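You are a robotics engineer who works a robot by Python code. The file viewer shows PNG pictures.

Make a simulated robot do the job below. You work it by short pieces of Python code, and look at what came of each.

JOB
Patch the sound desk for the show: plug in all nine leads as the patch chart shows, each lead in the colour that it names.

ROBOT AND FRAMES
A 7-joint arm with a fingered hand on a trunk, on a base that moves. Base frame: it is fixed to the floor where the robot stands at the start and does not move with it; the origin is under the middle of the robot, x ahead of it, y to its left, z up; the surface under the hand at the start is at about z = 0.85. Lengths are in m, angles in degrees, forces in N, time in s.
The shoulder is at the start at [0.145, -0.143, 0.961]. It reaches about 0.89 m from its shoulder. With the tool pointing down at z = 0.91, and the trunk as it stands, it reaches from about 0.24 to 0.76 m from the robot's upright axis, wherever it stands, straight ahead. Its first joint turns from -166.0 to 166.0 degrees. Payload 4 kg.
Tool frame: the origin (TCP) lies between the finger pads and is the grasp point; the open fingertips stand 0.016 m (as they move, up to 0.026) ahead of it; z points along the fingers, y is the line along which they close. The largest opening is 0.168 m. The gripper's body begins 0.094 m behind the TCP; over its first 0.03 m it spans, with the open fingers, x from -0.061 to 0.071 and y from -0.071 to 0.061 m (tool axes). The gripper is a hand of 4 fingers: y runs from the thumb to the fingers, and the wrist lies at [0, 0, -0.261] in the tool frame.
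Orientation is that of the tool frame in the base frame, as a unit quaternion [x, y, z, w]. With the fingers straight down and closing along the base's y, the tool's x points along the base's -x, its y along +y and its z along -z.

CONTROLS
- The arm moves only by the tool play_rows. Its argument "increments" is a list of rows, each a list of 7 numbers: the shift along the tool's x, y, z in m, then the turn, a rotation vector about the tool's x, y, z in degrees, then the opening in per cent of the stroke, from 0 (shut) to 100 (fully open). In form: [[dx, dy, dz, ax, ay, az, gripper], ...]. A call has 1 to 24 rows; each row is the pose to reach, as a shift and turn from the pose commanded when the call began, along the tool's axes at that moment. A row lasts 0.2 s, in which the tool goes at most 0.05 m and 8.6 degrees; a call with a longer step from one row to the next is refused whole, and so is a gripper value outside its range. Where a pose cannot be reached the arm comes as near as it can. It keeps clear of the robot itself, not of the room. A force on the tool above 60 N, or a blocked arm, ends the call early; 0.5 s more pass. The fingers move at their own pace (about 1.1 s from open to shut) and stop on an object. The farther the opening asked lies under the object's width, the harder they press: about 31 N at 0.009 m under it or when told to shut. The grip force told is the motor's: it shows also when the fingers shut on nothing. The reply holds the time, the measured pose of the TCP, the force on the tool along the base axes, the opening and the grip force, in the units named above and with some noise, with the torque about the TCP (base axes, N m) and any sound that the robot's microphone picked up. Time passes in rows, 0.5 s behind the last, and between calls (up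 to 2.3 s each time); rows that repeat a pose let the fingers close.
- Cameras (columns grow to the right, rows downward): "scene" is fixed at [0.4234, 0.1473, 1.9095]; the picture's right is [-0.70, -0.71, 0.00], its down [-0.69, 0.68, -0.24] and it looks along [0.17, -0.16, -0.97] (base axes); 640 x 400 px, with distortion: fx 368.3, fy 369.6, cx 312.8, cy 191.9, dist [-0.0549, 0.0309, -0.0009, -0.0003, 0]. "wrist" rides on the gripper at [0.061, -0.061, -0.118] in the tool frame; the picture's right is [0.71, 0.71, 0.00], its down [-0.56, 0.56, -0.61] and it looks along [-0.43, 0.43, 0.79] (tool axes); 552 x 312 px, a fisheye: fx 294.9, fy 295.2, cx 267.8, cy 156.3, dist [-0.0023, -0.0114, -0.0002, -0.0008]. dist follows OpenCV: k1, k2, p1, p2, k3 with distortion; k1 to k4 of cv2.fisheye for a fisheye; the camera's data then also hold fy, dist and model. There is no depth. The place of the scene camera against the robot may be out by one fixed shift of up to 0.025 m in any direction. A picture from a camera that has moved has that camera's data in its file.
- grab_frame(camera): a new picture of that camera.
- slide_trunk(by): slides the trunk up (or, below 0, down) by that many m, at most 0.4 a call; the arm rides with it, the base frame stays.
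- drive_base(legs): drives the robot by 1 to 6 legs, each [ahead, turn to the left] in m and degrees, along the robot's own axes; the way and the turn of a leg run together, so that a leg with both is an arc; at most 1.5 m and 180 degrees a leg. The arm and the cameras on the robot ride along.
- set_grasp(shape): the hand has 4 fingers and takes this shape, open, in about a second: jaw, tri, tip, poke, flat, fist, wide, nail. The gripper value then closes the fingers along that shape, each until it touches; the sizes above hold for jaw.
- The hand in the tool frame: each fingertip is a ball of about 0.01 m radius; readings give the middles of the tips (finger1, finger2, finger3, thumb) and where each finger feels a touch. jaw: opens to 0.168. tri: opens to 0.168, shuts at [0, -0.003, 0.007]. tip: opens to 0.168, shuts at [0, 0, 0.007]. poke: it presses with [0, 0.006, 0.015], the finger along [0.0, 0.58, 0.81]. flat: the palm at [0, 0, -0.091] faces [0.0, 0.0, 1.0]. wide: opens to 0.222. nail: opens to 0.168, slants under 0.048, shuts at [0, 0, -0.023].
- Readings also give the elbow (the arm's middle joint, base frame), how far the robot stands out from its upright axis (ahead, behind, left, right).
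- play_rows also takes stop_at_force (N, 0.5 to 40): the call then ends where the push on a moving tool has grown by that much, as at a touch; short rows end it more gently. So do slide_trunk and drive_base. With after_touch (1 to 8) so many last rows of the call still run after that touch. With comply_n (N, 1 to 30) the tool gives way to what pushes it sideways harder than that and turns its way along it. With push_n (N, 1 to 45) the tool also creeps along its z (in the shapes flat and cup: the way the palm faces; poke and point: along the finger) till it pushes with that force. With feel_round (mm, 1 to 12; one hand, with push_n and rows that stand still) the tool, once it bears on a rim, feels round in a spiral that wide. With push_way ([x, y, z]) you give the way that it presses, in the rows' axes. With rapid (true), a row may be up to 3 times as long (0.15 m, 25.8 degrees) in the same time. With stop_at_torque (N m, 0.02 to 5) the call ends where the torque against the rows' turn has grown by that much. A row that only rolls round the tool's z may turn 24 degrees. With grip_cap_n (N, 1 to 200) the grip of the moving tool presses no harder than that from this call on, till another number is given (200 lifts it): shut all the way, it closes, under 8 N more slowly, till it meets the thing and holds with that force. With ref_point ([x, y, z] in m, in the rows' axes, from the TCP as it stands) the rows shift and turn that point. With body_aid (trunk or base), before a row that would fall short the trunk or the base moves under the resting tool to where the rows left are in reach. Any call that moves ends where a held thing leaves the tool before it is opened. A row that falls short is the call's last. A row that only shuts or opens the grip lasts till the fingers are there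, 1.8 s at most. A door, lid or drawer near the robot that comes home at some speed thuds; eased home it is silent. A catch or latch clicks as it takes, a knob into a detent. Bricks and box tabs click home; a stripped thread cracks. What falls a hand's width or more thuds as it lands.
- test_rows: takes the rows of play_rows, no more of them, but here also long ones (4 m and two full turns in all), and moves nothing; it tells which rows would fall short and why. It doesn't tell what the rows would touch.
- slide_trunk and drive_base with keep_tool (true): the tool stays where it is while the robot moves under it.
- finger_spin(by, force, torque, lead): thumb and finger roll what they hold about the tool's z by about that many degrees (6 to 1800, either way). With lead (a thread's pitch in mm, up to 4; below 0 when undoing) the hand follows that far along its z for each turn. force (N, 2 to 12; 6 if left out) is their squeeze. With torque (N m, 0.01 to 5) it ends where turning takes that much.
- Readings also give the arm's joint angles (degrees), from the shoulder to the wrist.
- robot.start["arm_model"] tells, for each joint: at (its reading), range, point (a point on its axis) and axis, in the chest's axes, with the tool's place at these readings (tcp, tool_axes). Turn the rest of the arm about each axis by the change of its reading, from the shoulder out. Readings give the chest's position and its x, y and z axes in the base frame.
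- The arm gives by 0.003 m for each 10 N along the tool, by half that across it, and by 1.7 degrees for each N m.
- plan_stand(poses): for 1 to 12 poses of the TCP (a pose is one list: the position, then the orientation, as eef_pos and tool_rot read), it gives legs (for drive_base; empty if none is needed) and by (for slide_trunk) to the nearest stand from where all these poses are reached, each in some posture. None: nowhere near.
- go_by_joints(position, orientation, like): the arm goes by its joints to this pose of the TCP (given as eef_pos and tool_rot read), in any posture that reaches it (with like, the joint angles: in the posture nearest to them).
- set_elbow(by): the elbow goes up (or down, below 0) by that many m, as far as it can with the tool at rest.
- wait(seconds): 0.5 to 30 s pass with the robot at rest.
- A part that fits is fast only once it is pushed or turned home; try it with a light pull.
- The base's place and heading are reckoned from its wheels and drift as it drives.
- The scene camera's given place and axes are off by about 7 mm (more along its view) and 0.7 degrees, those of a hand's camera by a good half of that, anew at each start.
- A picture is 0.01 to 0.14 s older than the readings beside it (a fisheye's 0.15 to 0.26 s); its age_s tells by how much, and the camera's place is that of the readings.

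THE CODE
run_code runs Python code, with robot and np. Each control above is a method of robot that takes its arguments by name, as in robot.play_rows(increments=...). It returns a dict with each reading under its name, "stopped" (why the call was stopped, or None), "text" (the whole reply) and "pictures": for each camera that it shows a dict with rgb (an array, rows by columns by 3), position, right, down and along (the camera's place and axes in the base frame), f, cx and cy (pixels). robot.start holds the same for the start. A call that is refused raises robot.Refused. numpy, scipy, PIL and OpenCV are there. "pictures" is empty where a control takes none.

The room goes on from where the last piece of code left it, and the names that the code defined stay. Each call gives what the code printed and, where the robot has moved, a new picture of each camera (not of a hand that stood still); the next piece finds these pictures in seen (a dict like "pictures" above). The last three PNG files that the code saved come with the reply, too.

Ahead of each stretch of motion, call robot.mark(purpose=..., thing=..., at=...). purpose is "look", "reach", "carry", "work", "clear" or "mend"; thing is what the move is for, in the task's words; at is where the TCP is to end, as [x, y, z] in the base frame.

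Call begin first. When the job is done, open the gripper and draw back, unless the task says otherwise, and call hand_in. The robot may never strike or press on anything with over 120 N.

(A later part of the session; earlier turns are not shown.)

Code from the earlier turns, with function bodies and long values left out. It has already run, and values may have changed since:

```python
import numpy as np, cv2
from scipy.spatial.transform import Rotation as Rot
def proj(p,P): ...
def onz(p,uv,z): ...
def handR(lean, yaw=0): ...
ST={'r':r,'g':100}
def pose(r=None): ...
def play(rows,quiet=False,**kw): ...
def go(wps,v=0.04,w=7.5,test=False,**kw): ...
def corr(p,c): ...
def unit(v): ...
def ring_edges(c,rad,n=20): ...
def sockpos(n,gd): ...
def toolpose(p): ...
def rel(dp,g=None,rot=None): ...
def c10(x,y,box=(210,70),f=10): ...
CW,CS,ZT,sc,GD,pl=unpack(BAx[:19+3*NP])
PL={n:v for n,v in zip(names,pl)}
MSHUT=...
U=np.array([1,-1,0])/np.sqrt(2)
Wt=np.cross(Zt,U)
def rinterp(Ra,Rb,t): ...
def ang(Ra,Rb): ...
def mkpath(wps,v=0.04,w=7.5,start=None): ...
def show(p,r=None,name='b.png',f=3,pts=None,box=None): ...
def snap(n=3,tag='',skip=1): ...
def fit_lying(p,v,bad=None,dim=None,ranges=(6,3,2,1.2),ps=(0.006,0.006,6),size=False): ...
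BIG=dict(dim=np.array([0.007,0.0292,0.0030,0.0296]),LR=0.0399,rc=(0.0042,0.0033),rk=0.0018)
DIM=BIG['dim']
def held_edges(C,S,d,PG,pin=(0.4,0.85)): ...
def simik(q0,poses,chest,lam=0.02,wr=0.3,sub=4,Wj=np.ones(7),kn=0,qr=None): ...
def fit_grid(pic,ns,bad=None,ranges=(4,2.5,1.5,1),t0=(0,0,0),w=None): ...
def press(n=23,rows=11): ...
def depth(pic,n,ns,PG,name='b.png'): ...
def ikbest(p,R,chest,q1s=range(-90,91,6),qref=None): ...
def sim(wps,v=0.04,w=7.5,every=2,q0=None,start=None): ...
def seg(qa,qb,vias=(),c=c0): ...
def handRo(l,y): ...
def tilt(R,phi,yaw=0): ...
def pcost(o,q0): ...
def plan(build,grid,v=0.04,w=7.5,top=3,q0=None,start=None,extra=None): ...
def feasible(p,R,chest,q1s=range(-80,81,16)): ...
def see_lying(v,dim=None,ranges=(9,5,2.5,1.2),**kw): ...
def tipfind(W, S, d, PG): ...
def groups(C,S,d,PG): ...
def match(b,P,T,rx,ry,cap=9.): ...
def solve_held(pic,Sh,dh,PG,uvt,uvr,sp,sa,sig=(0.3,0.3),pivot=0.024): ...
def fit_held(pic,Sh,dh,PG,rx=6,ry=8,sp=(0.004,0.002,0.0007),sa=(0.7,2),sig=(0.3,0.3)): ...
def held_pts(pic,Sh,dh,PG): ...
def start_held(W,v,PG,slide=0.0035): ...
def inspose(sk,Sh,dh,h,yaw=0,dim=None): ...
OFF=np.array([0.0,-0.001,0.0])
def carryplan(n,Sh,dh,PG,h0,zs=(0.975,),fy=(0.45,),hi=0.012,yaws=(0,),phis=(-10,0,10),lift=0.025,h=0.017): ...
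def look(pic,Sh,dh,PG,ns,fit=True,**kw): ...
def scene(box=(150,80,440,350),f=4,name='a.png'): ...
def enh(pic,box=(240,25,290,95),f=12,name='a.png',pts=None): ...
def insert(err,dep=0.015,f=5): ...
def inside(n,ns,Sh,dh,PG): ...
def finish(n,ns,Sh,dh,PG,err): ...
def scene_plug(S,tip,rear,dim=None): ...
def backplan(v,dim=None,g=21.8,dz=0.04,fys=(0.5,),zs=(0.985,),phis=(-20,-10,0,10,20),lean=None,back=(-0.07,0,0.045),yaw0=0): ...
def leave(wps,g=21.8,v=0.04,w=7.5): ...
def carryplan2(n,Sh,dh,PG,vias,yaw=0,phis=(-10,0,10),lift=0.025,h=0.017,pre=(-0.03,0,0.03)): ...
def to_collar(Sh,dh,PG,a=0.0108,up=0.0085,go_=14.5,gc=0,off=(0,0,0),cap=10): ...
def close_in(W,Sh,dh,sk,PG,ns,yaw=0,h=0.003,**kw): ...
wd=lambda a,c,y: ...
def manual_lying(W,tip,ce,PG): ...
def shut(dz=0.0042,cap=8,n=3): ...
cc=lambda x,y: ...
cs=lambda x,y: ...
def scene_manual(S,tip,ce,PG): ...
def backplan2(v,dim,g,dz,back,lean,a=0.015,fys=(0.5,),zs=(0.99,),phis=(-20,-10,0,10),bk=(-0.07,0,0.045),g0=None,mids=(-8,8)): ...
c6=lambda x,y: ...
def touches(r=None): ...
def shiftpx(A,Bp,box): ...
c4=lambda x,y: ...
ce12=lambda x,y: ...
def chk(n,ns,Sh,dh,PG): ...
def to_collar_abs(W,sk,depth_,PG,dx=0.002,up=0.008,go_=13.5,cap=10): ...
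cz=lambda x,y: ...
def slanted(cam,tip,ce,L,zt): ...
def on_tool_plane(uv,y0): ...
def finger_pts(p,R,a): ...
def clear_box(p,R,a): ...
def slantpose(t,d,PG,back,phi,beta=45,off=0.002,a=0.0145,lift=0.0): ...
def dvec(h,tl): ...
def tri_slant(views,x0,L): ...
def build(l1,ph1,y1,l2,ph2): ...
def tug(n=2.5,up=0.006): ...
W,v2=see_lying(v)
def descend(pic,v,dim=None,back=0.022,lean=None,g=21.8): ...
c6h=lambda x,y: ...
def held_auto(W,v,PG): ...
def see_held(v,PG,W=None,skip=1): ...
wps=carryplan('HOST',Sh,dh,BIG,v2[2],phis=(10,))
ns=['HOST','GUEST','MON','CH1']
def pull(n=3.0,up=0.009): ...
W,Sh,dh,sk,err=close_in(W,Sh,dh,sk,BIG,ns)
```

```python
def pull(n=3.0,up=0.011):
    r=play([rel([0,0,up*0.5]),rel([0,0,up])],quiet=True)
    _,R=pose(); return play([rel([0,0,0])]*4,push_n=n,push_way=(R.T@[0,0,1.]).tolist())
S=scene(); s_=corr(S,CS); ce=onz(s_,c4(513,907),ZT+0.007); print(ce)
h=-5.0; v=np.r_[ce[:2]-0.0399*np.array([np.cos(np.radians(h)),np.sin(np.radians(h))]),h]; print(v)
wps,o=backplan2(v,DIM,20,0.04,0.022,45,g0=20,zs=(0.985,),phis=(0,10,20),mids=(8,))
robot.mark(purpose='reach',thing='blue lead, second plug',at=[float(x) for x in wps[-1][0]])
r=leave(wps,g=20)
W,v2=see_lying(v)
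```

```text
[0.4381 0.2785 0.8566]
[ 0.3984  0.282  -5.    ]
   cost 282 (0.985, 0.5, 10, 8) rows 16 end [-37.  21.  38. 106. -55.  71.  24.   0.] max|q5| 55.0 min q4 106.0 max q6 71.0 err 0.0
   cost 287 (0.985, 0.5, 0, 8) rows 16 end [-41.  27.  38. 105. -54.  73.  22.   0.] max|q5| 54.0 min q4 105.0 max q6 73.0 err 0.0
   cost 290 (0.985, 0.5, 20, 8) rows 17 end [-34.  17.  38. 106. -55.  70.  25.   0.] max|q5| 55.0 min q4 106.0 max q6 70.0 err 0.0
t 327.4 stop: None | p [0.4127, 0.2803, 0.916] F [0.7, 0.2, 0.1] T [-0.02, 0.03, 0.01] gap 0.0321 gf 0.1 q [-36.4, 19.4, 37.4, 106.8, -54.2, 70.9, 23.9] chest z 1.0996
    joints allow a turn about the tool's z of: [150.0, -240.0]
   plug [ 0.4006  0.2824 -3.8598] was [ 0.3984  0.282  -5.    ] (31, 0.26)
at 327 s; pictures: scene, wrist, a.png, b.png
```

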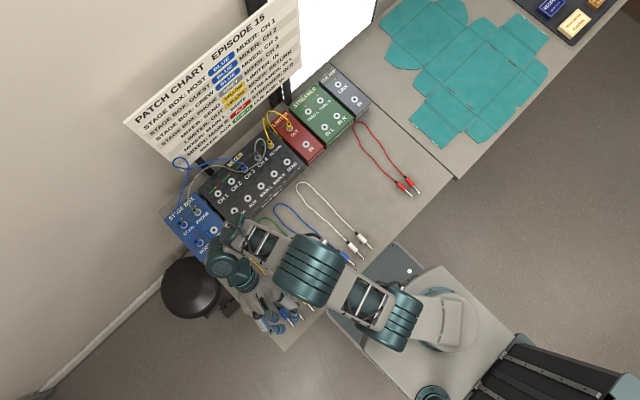

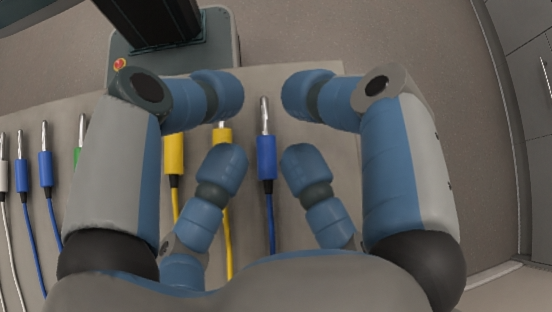

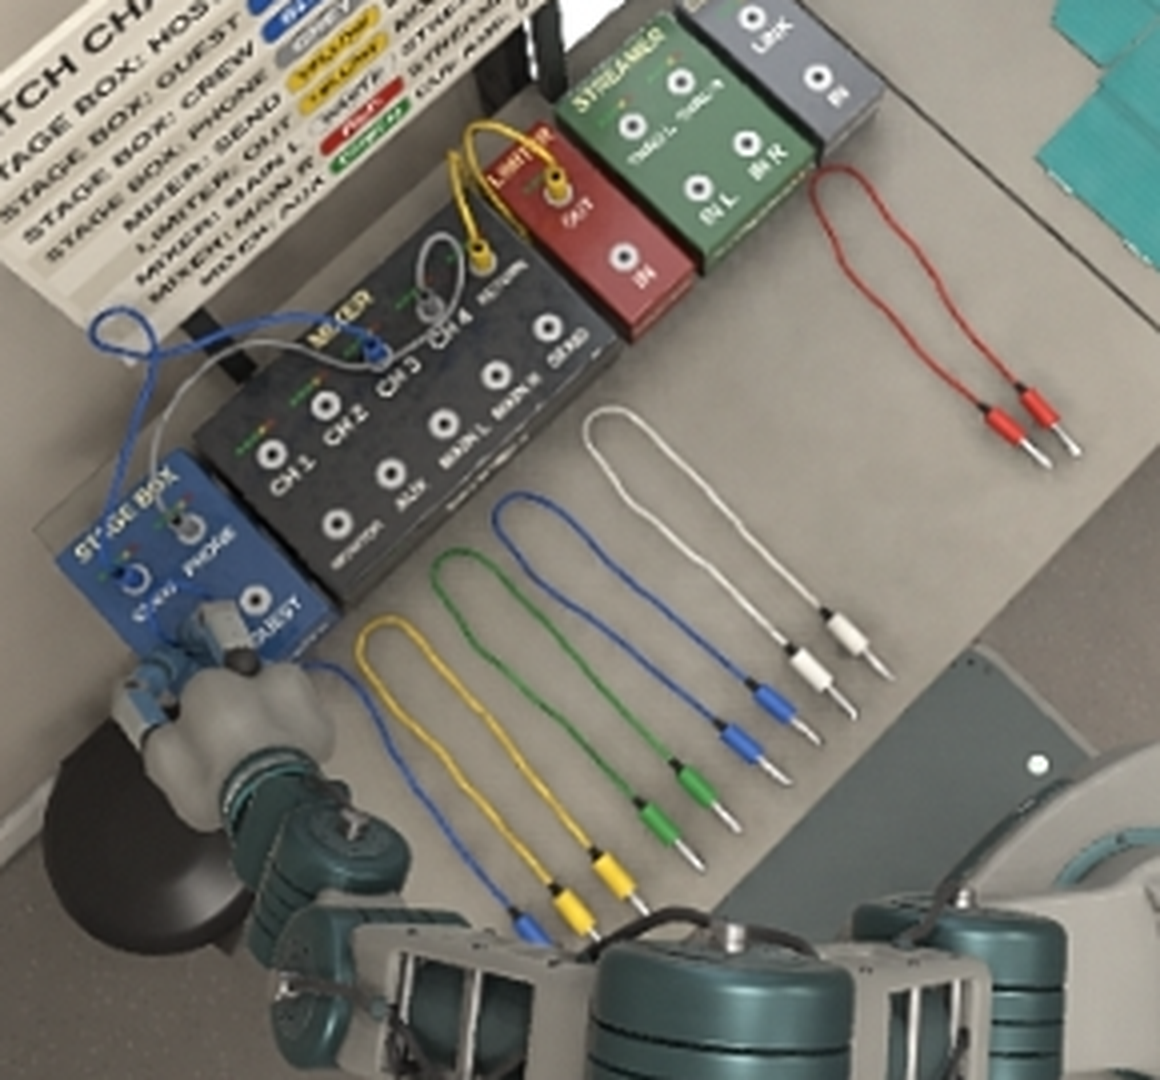

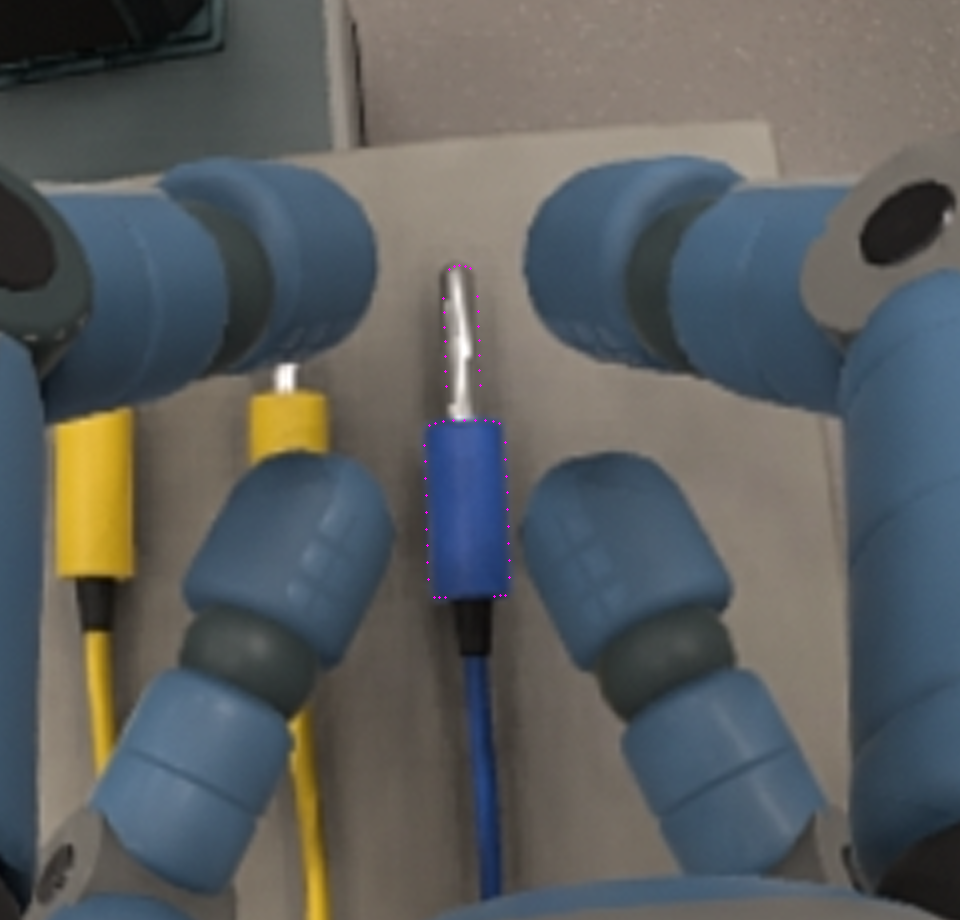

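```python
r=descend(W,v2+[0,0.0015,0],back=0.024,g=16.8); touches()
W=snap(1,'down',skip=0); show(W,None,'b.png',f=4,box=(150,30,390,260))
```

```text
t 330.2 stop: stopped in row 11: the force on the tool changed by as much as was asked; the commanded pose now lies on the row's line, as far along as the tool got | p [0.4194, 0.283, 0.8782] F [0.5, 0.3, 0.5] T [0.01, 0.0, -0.01] gap 0.0273 gf 0.0 q [-35.6, 16.6, 43.4, 104.5, -47.1, 68.2, 16.5] chest z 1.0996
    touch: [-, -, [-0.024, 0.0042, 0.0181], -]
    joints allow a turn about the tool's z of: [160.0, -240.0]
    stopped in row 11: the force on the tool changed by as much as was asked; the commanded pose now lies on the row's line, as far along as the tool got
   tips uwz [[17.0, 17.6, 7.2], [-15.6, 15.6, 6.5], [-17.5, -17.0, 6.7], [17.2, -17.2, 6.7]] ball h [35.5 13.  11.6 36. ] a_eff 16.3 
   touch offsets [(2, [-6.1, 3.4, -9.8], 'theta', 55)]
at 330 s; pictures: scene, wrist, b.png
```

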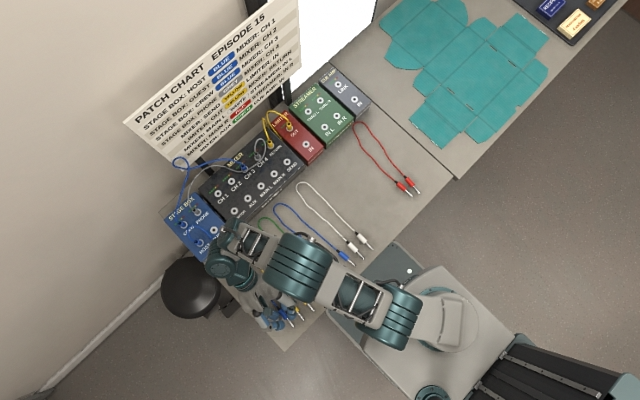

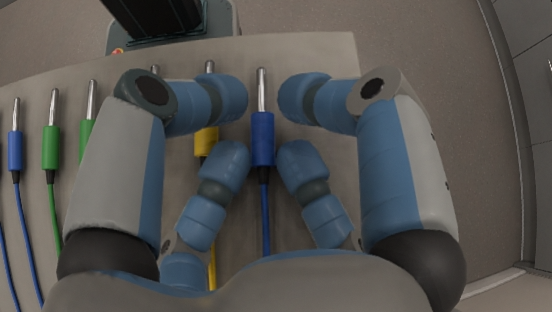

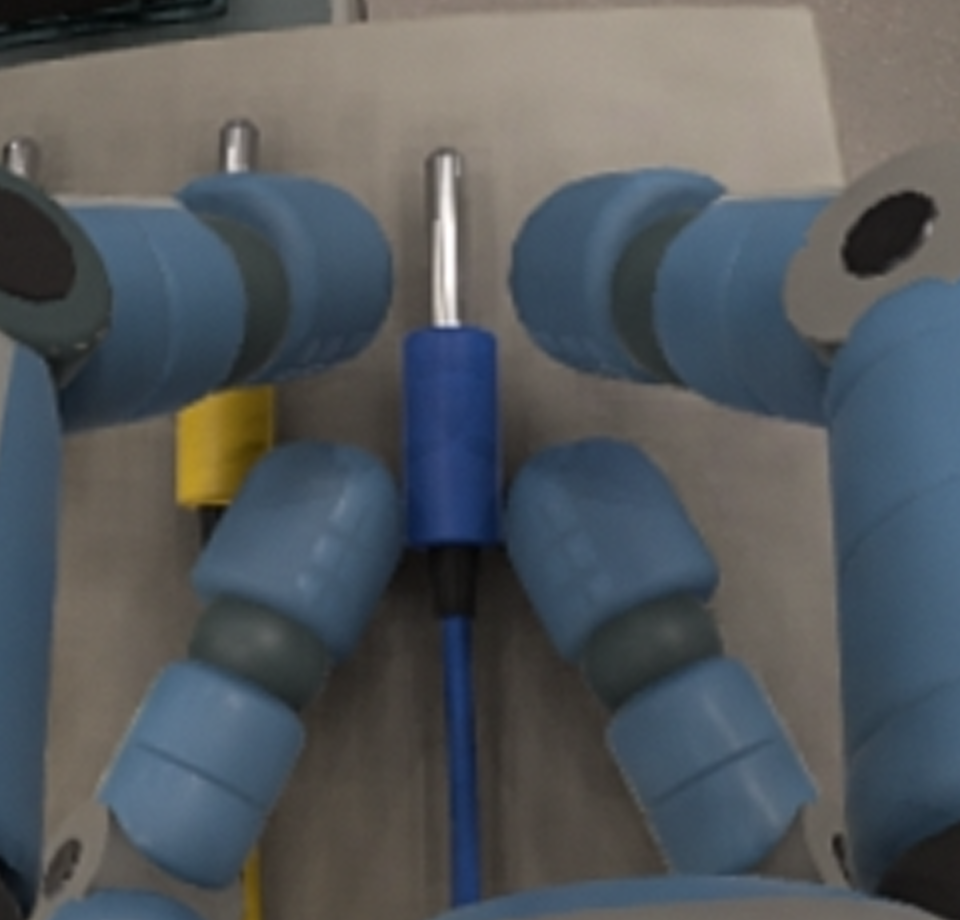

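```python
r=shut(dz=0.003); touches()
W,Sh,dh=see_held(v2,BIG,skip=1)
```

```text
t 331.4 stop: None | p [0.4192, 0.282, 0.8752] F [-0.3, 1.4, 3.9] T [0.01, -0.03, 0.01] gap 0.0035 gf 3.3 q [-35.6, 16.5, 43.7, 104.4, -46.8, 68.1, 16.2] chest z 1.0996
    mean force: [-0.02, -0.22, 3.11]
    touch: [-, [-0.0062, 0.0175, 0.0119], [-0.0191, 0.0059, 0.0121], -]
    joints allow a turn about the tool's z of: [160.0, -240.0]
t 332.4 stop: None | p [0.4187, 0.2829, 0.8749] F [0.1, -0.3, -0.2] T [0.0, 0.01, 0.01] gap 0.0059 gf 8.0 q [-35.6, 16.5, 43.8, 104.5, -46.6, 68.0, 16.1] chest z 1.0996
    mean force: [0.2, 0.05, 0.56]
    touch: [-, [-0.0061, 0.015, 0.0068], [-0.0152, 0.0064, 0.0071], -]
   tips uwz [[6.6, 8.0, 7.5], [-13.5, 12.8, 6.4], [-12.7, -12.5, 5.5], [4.8, -4.7, 5.6]]
   tips uwz [[6.6, 8.0, 7.5], [-13.5, 12.8, 6.4], [-12.7, -12.5, 5.5], [4.8, -4.7, 5.6]] ball h [24.7 11.3 12.5 24.8] a_eff 12.7 
   touch offsets [(1, [0.3, -6.5, -1.3], 'theta', 11), (2, [1.1, 6.2, -3.0], 'theta', 25)]
   slide 0.0
   tip px [262.2  62.6] [-0.6 -2.4] 0.69 rear px [263.6 182.8] [ 0.6 -1.4] 0.41
   held: moved [ 0.8  0.2 -0.7] pitch,yaw [ 0.7 -0.5] res [ 0.   0.7 -0.  -0.5] tip uwz [23.9 -0.8 46.1] beta 45.7
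at 332 s; pictures: scene, wrist, a.png
```

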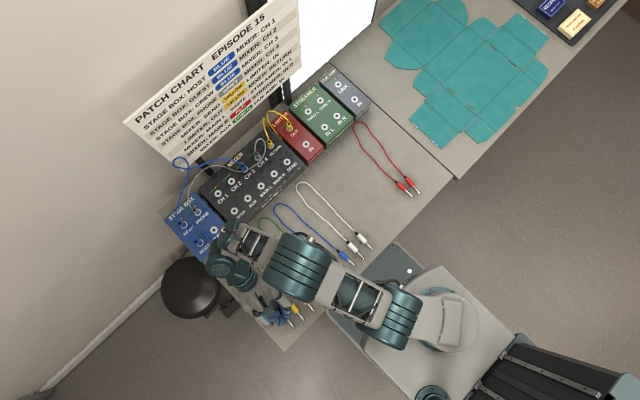

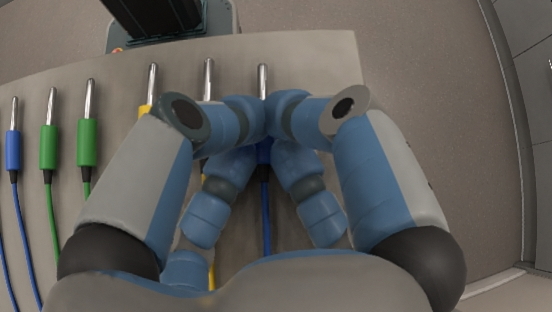

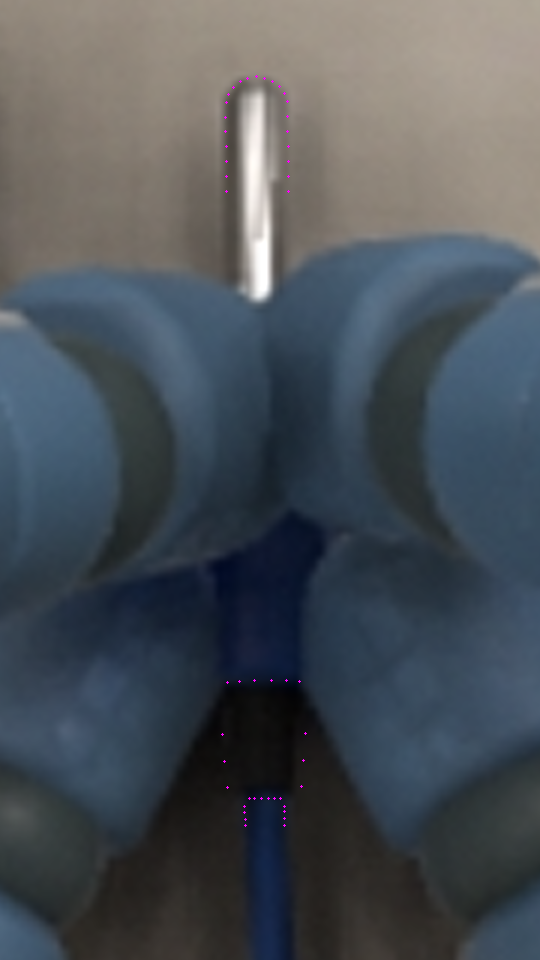

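```python
def carry3(n,Sh,dh,PG,vias,phis=(-10,0,10),pre=(-0.03,0,0.07),h=0.016,yaw=0,lift=(0.002,0,0.025)):
    p0,R0_=pose(); sk=sockpos(n,GD)+OFF; g=ST['g']; pi,Ri=inspose(sk,Sh,dh,h,yaw,PG['dim'])
    def build(ph,ph2):
        return [(p0+lift,R0_,g,0.012)]+[(np.array(p),tilt(handR(l,y),ph if i==0 else ph2,y),g) for i,(p,l,y) in enumerate(vias)]+[(pi+pre,handR(-41,yaw),g),(pi,Ri,g,0.022)]
    wps,o=plan(build,[(p,p*k) for p in phis for k in ((0,0.5) if p else (0,))],v=0.035,w=6.5,top=1); return wps
wps=carry3('CH1',Sh,dh,BIG,[((0.53,0.265,1.01),10,-3),((0.66,0.215,1.11),-24,0)],phis=(0,10,20))
robot.mark(purpose='carry',thing='blue lead, second plug to mixer CH 1',at=[float(x) for x in wps[-1][0]])
r=go(wps,v=0.035,w=6.5); W=snap(1,'over'); ns=['CH1','MON','AUX','CH2','GUEST']
Sh,dh,sk,err=look(W,Sh,dh,BIG,ns)
S=scene()
```

```text
cost 243 (20, 10.0) rows 22 end [-39.  22.  16. 123.  12.  -3. -32.   0.] max|q5| 50.0 min q4 104.0 max q6 70.0 err 0.0
t 337.1 stop: None | p [0.759, 0.1864, 0.97] F [-1.1, -1.1, -0.3] T [-0.02, 0.01, -0.03] gap 0.0061 gf 7.7 q [-38.5, 21.0, 16.0, 122.8, 12.3, -3.3, -31.6] chest z 1.0994
    touch: [-, [-0.0052, 0.0154, 0.0076], [-0.0144, 0.0065, 0.0067], -]
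    joints allow a turn about the tool's z of: [210.0, -150.0]
   tip px [262.   62.2] [-0.2 -0.6] 0.63 rear px [263.2 182.9] [-0.4  0.2] 0.59
   held: moved [-0.1 -0.2 -0.1] pitch,yaw [0.8 0.1] res [ 0.   0.4  0.  -0.3] tip uwz [24.5 -0.9 45.5] beta 46.5
   grid [-0.9 -0.7 -1.6] sd [0.35 0.05 0.2 ] [0.04 0.   0.13] (52, 0.09) | tip-socket mm [-1.4  0.3 17.6] axis [-0.011  0.001 -1.   ]
at 337 s; pictures: scene, wrist, b.png, a.png
```

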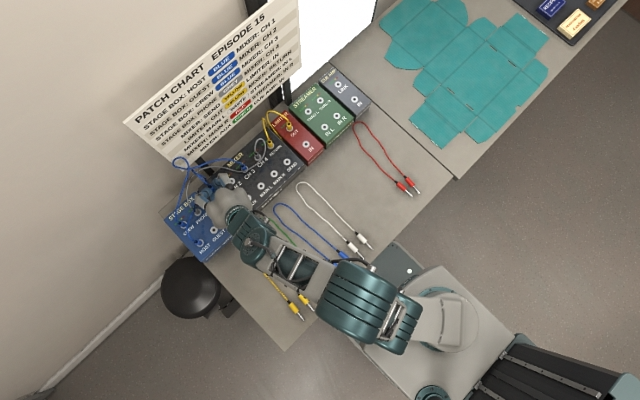

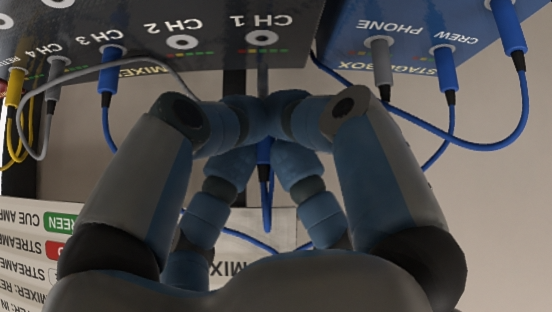

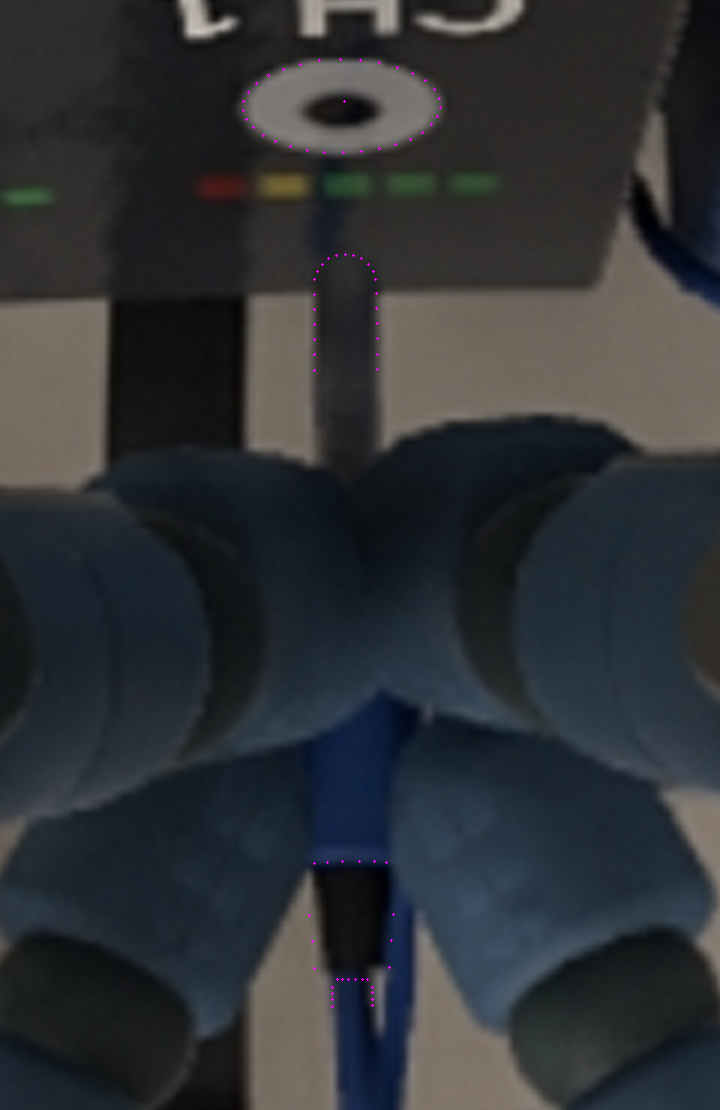

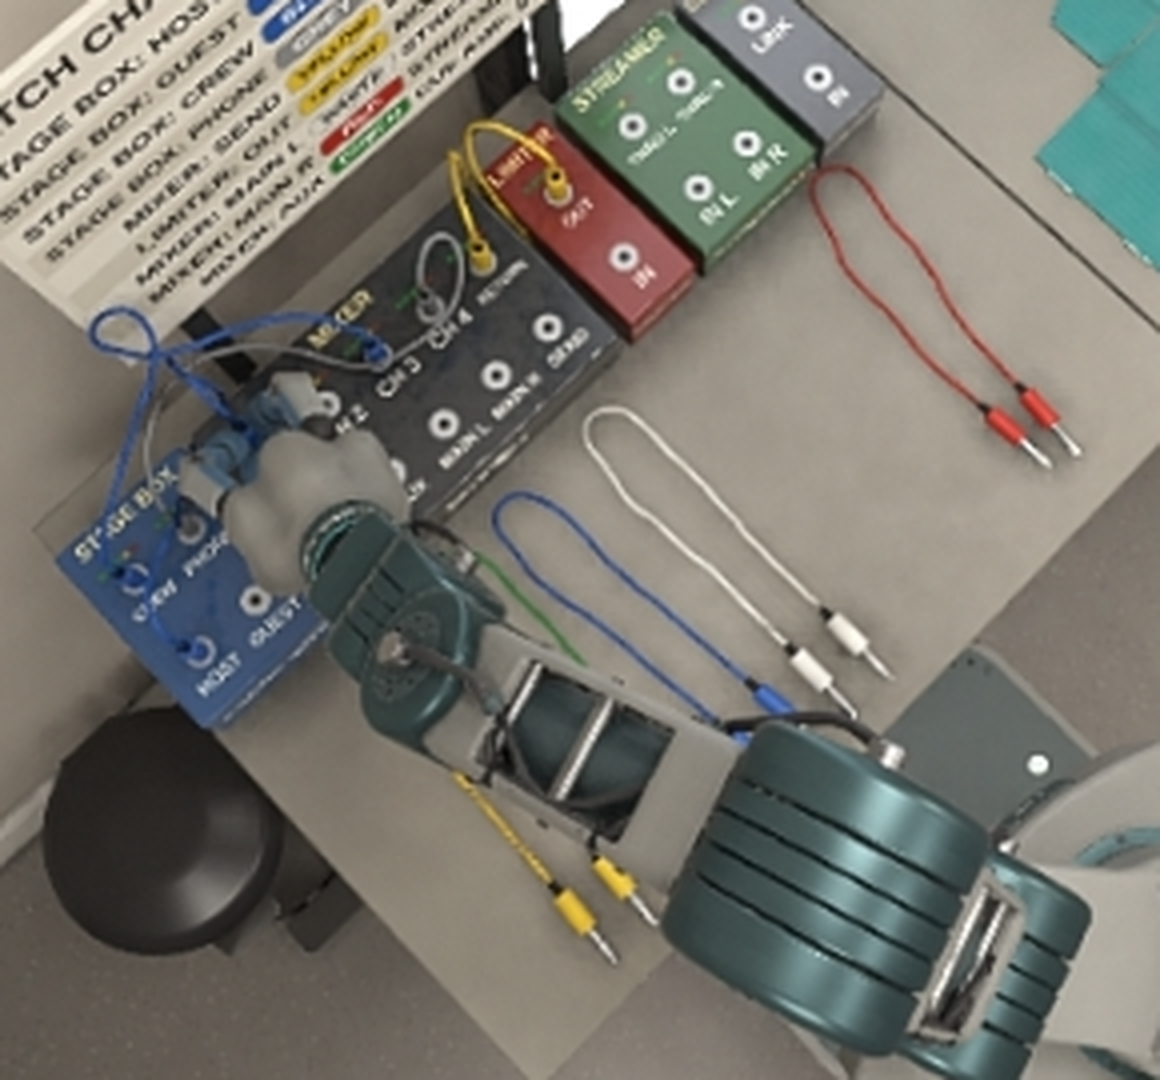

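```python
robot.mark(purpose='work',thing='blue lead, second plug into mixer CH 1',at=[float(x) for x in pose()[0]-[0,0,0.03]])
W,Sh,dh,sk,err=close_in(W,Sh,dh,sk,BIG,ns)
if np.hypot(*err[:2])<0.0016: print(finish('CH1',['MON','AUX','CH2','GUEST'],Sh,dh,BIG,err))
```

```text
t 338.2 stop: None | p [0.7612, 0.1855, 0.9553] F [-0.7, -0.8, 0.5] T [-0.02, -0.01, -0.02] gap 0.0061 gf 8.1 q [-38.5, 21.0, 18.3, 123.7, 12.5, -7.1, -30.8] chest z 1.0994
    touch: [-, [-0.0062, 0.0145, 0.0079], [-0.0144, 0.0058, 0.0076], -]
    joints allow a turn about the tool's z of: [210.0, -150.0]
   tip px [262.5  61.7] [ 0.4 -0.6] 0.49 rear px [264.4 182.8] [1.2 0. ] 0.64
   held: moved [ 0.   0.5 -0.1] pitch,yaw [ 0.6 -0.3] res [-0.   0.3 -0.1 -0.2] tip uwz [25.  -0.6 45. ] beta 47.1
   grid [ 1.1 -1.2  0. ] sd [0.08 0.04 0.05] [ 0.02  0.14 -0.03] (69, 0.1) | tip-socket mm [-0.4 -0.6  2.4] axis [-0.009 -0.002 -1.   ]
t 339.4 stop: stopped in row 4: the force on the tool changed by as much as was asked; the commanded pose now lies on the row's line, as far along as the tool got | p [0.7604, 0.1862, 0.9529] F [0.3, 0.0, 1.4] T [-0.01, -0.03, 0.0] gap 0.0062 gf 8.2 q [-38.5, 20.8, 18.9, 123.6, 12.6, -7.5, -30.7] chest z 1.0993
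    touch: [-, [-0.0059, 0.0142, 0.0081], [-0.0157, 0.0061, 0.0083], -]
    joints allow a turn about the tool's z of: [210.0, -150.0]
    stopped in row 4: the force on the tool changed by as much as was asked; the commanded pose now lies on the row's line, as far along as the tool got
   tip-socket [ 0.1  0.4 -0.4] (51, 0.09) collar shift px [-0.6  0.2] 0.65
NOT IN
False
at 340 s; pictures: scene, wrist, b.png, c.png, a.png
```

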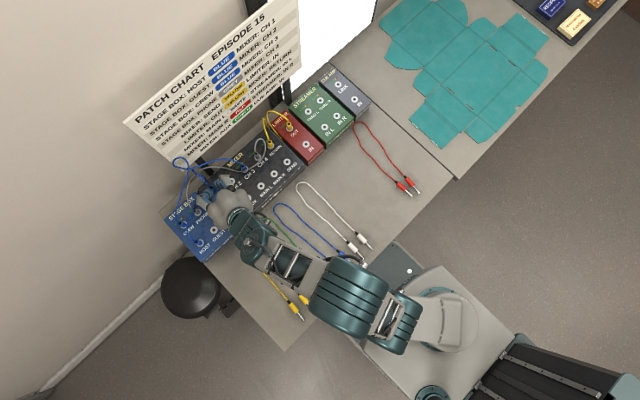

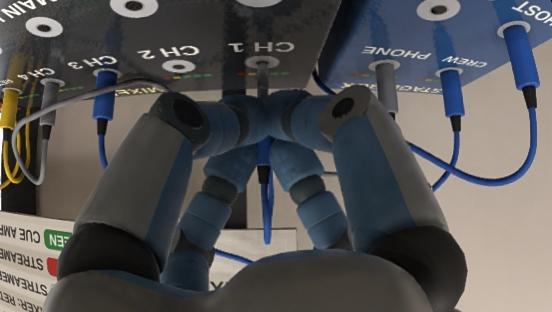

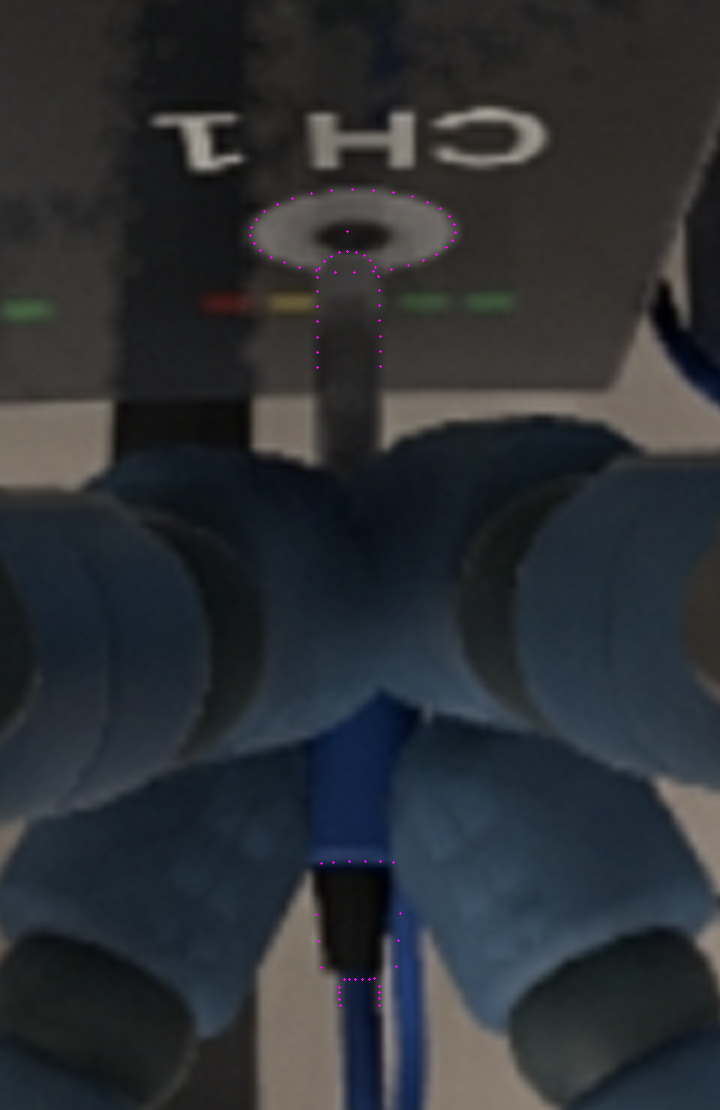

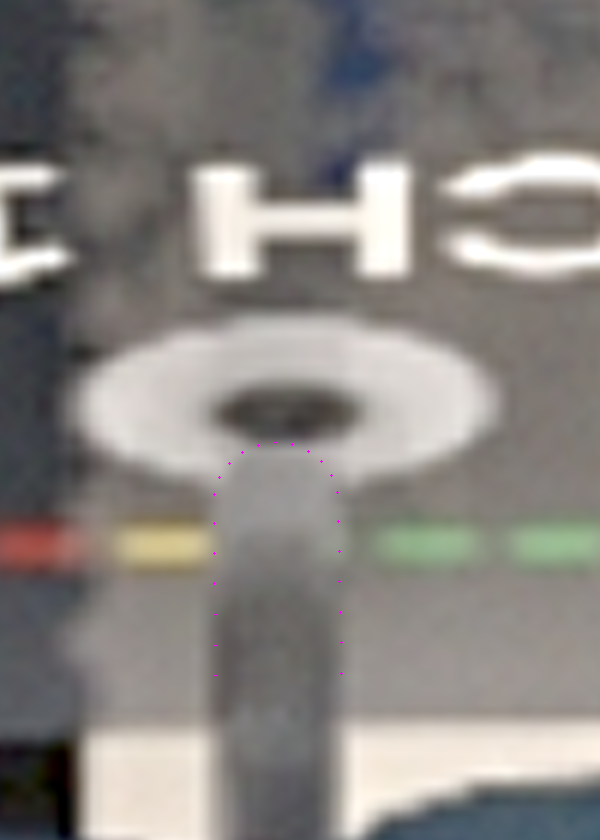

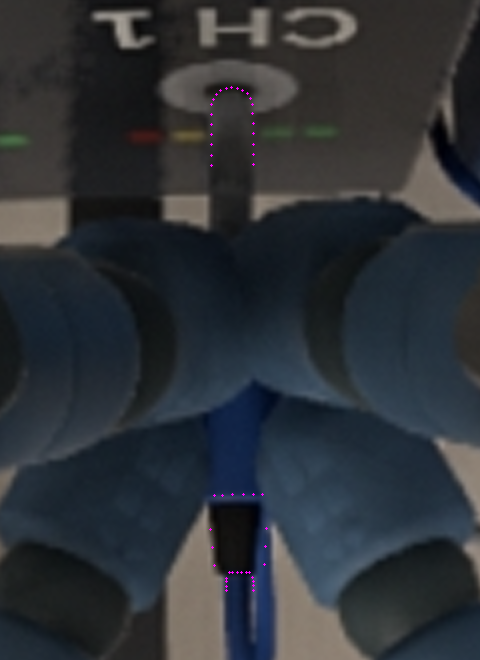

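```python
W=snap(3,'rim',skip=0)
sk,x,sd,q=fit_grid(W,['CH1','MON','AUX','CH2','GUEST'],MSHUT,t0=OFF); b=corr(W,CW)
enh(W,box=(240,45,285,90),f=20,name='a.png')
enh(W,box=(240,45,285,90),f=20,pts=np.concatenate([held_pts(W,Sh,dh,BIG),proj(b,ring_edges(sk,0.01,32)[0]),proj(b,ring_edges(sk,0.0035,24)[0])]),name='b.png')
enh(W,box=(240,150,290,200),f=16,pts=held_pts(W,Sh,dh,BIG),name='c.png')
```

```text
at 343 s; pictures: a.png, b.png, c.png
```

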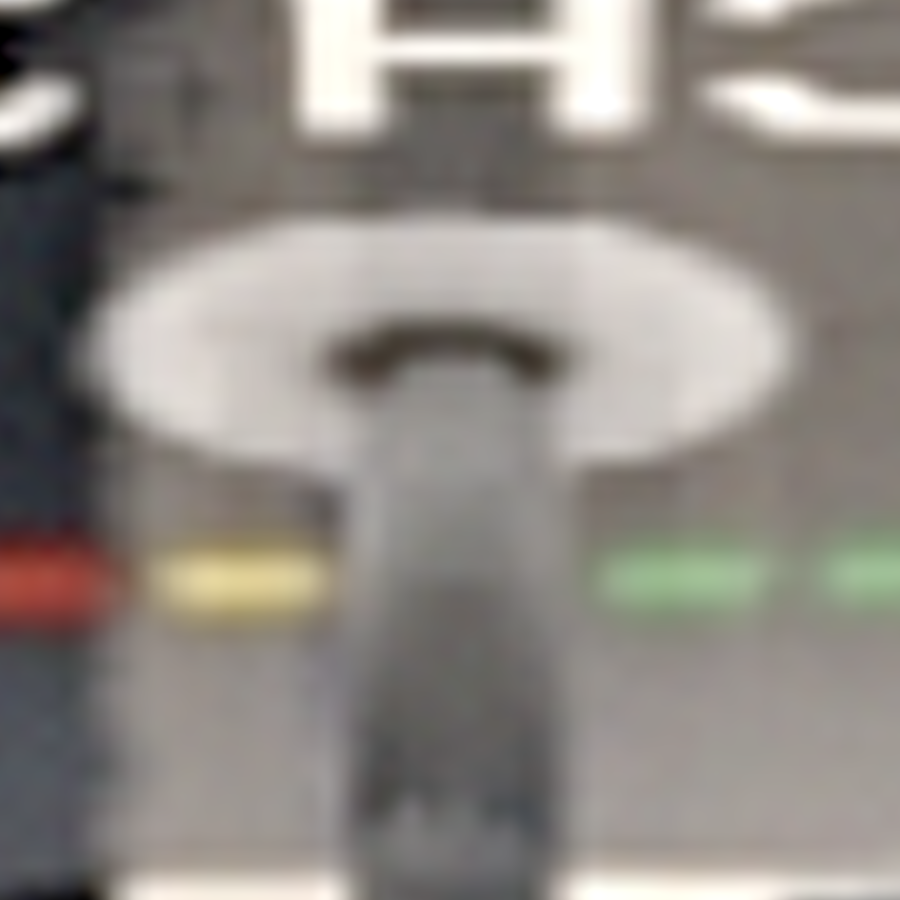

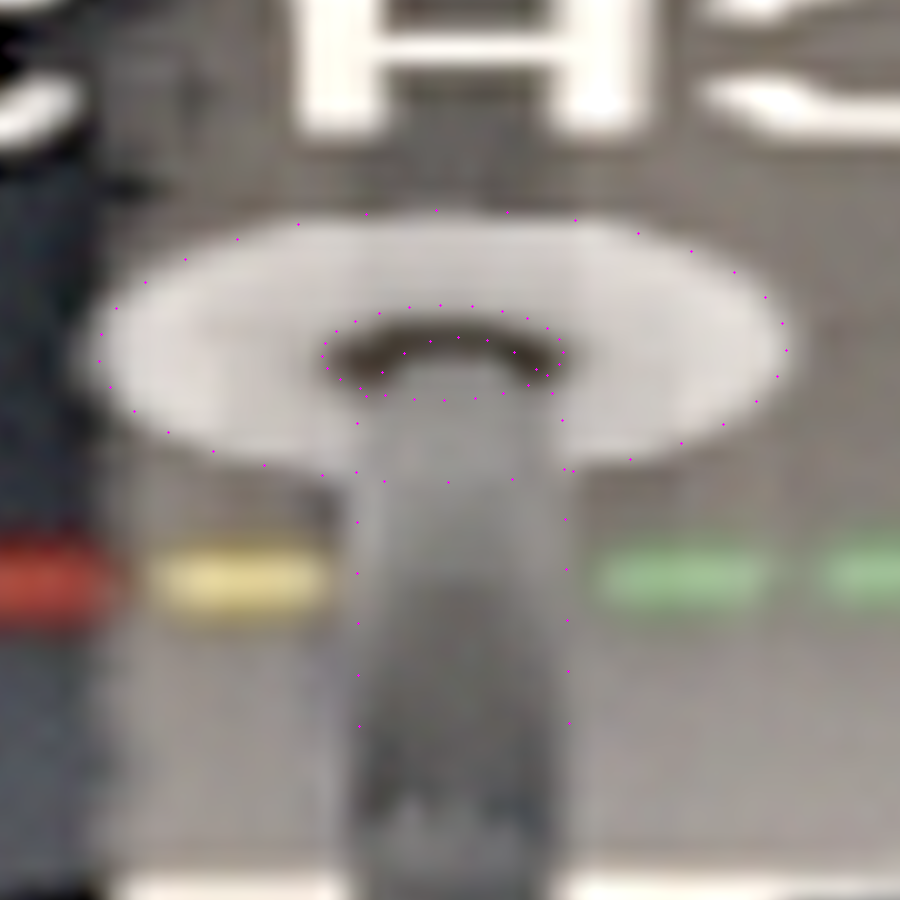

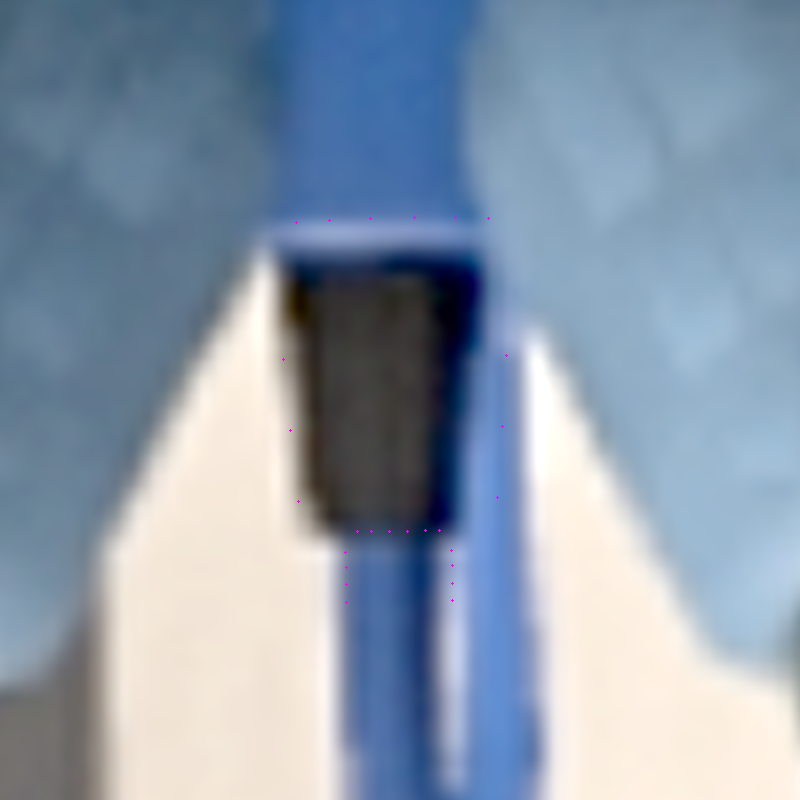

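```python
def repitch(Sh,dh,deg,pivot=0.024):
    c0=Sh-dh*pivot; m=unit(Wt-dh*(Wt@dh)); d=Rot.from_rotvec(np.radians(deg)*m).apply(dh); print('   beta',round(np.degrees(np.arctan2(d@U,d[2])),1)); return c0+d*pivot,d
Sh,dh=repitch(Sh,dh,-1.8)
sh=np.array([-0.0017,-0.0003,0])
r=play([rel([0,0,0.0012]),rel(sh+[0,0,0.0012])]+[rel(sh+[0,0,-z]) for z in (0.001,0.004,0.0075,0.011,0.0145)],stop_at_force=5)
nsv=['MON','AUX','CH2','GUEST']
e,dr=inside('CH1',nsv,Sh,dh,BIG)
def home(n,ns,Sh,dh,PG):
    to_collar(Sh,dh,PG); r=press()
    if 'snap' not in r['text']: print('NO SNAP'); depth(snap(1,'home',skip=0),n,ns,PG); return False
    r=pull(); depth(snap(1,'home',skip=0),n,ns,PG); return True
if e[2]<-0.008 and np.abs(dr).max()<2.5: print(home('CH1',nsv,Sh,dh,BIG))
```

```text
beta 45.3
t 347.3 stop: stopped in row 7: the force on the tool changed by as much as was asked; the commanded pose now lies on the row's line, as far along as the tool got | p [0.7568, 0.1861, 0.9429] F [-0.5, 0.6, 1.5] T [0.01, -0.06, 0.02] gap 0.0062 gf 8.1 q [-38.5, 20.8, 20.4, 124.5, 12.7, -9.9, -30.1] chest z 1.0993
    touch: [-, [-0.0056, 0.0155, 0.0066], [-0.0152, 0.0061, 0.0076], -]
    joints allow a turn about the tool's z of: [210.0, -150.0]
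    stopped in row 7: the force on the tool changed by as much as was asked; the commanded pose now lies on the row's line, as far along as the tool got
   tip-socket [ -0.6  -0.1 -11.5] (90, 0.08) collar shift px [-0.4  0.4] 0.69
   to collar [ 3.2  0.1 15.7]
t 351.6 stop: None | p [0.7617, 0.1859, 0.9566] F [-1.1, 0.1, 0.8] T [-0.02, -0.01, 0.01] gap 0.0039 gf 5.0 q [-38.2, 20.5, 18.3, 123.3, 12.6, -6.6, -30.8] chest z 1.0993
    touch: [-, [-0.0013, 0.0091, 0.0086], [-0.0104, 0.0049, 0.0082], -]
    joints allow a turn about the tool's z of: [210.0, -150.0]
   tips uwz [[6.4, 5.9, 8.1], [-10.3, 10.3, 7.4], [-12.8, -12.1, 6.7], [6.6, -7.5, 7.0]]
t 353.9 stop: None | p [0.7623, 0.1863, 0.936] F [-3.2, -0.3, 20.6] T [-0.03, -0.25, -0.02] gap 0.0044 gf 4.6 q [-38.4, 20.4, 22.5, 124.4, 13.2, -13.1, -29.3] chest z 1.0992
    mean force: [-1.61, 0.15, 11.12]
    touch: [-, [-0.0009, 0.0101, 0.0113], [-0.009, 0.0011, 0.0102], -]
    joints allow a turn about the tool's z of: [210.0, -150.0]
    heard: snap
   tips uwz [[6.0, 6.4, 6.7], [-11.1, 11.1, 5.1], [-11.7, -11.3, 5.8], [6.8, -6.4, 5.1]]
t 355.9 stop: None | p [0.7612, 0.186, 0.9419] F [-2.3, 0.3, -1.0] T [0.01, 0.09, -0.04] gap 0.003 gf 4.9 q [-37.9, 20.1, 20.6, 123.7, 12.7, -9.0, -30.1] chest z 1.0991
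    mean force: [-1.04, -0.03, 0.44]
    touch: [-, [-0.0034, 0.0076, 0.0086], [-0.009, 0.0044, 0.0089], -]
    joints allow a turn about the tool's z of: [210.0, -150.0]
   balls rel socket mm [[-14.4, 7.0, 28.2], [-4.5, 8.7, 40.4], [-3.9, -9.4, 40.4], [-14.1, -6.4, 28.3]] (86, 0.1)
True
at 356 s; pictures: scene, wrist, a.png, b.png
```

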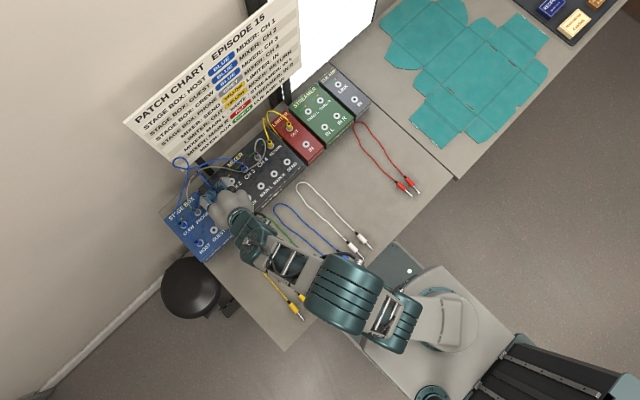

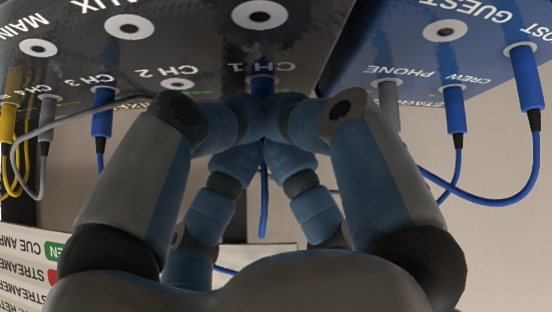

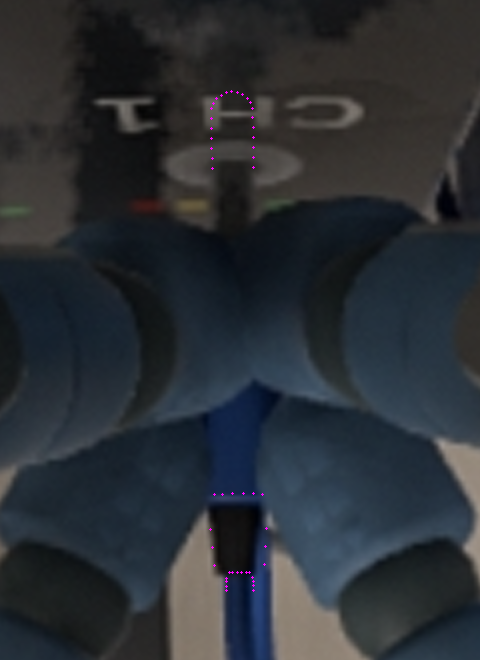

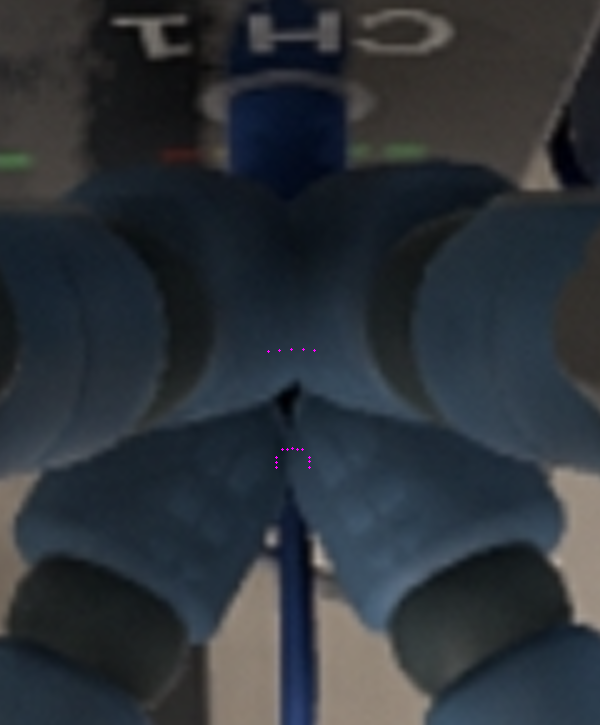

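```python
def look(pic,Sh,dh,PG,ns,fit=True,**kw):
    if fit: Sh,dh=fit_held(pic,Sh,dh,PG,**{**dict(rx=3,ry=2.4,sp=(0.0008,0.001,0.0002),sa=(0.3,2)),**kw})
    sk,x,sd,q=fit_grid(pic,ns,MSHUT,t0=OFF); p,R=toolpose(pic); err=p+R@(Sh+dh*PG['dim'][3])-sk
    print('   grid',(x[:3]*1000).round(1),'sd',(sd[:3]*1000).round(2),np.degrees(x[3:]).round(2),q,'| tip-socket mm',(err*1000).round(1),'axis',(R@dh).round(3))
    b=corr(pic,CW); drop=proj(b,(sk+err)*[1,1,0]+[0,0,sk[2]])
    pts=np.concatenate([held_pts(pic,Sh,dh,PG),proj(b,ring_edges(sk,0.01,32)[0]),[drop]])
    show(pic,None,'b.png',f=6,box=(205,20,325,205),pts=pts)
    return Sh,dh,sk,err
def pull(n=3.0,up=0.012):
    r=play([rel([0,0,up*0.5]),rel([0,0,up])],quiet=True)
    _,R=pose(); return play([rel([0,0,0])]*3,push_n=n,push_way=(R.T@[0,0,1.]).tolist())
def reach(v,thing,g=20,phis=(-10,0,10,20),**kw):
    wps,o=backplan2(v,DIM,g,0.04,0.022,kw.pop('lean',45),g0=g,zs=kw.pop('zs',(0.985,)),phis=phis,mids=kw.pop('mids',(8,)),**kw)
    assert o[:,7].max()<3 and np.abs(o[:,4]).max()<78,'check path'
    robot.mark(purpose='reach',thing=thing,at=[float(x) for x in wps[-1][0]]); r=leave(wps,g=g); return see_lying(v)
W,v2=reach(PL['B4'],'blue lead, first plug')
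```

```text
cost 170 (0.985, 0.5, 0, 8) rows 16 end [-20.  18.  22. 127.   3.  75. -49.   0.] max|q5| 13.0 min q4 121.0 max q6 76.0 err 0.0
   cost 171 (0.985, 0.5, -10, 8) rows 16 end [-25.  25.  23. 126.   7.  76. -54.   0.] max|q5| 19.0 min q4 118.0 max q6 77.0 err 0.0
   cost 187 (0.985, 0.5, 10, 8) rows 16 end [-16.  12.  22. 128.  -1.  75. -44.   0.] max|q5| 21.0 min q4 123.0 max q6 76.0 err 0.0
t 360.4 stop: None | p [0.411, 0.0527, 0.9137] F [0.5, -0.3, -0.4] T [0.01, 0.01, 0.01] gap 0.0329 gf 0.1 q [-18.7, 16.5, 21.7, 128.3, 2.0, 74.5, -47.6] chest z 1.0992
    joints allow a turn about the tool's z of: [300.0, -220.0]
   plug [0.3942 0.0509 4.8101] was [0.395  0.0528 3.351 ] (33, 0.24)
at 360 s; pictures: scene, wrist, b.png
```

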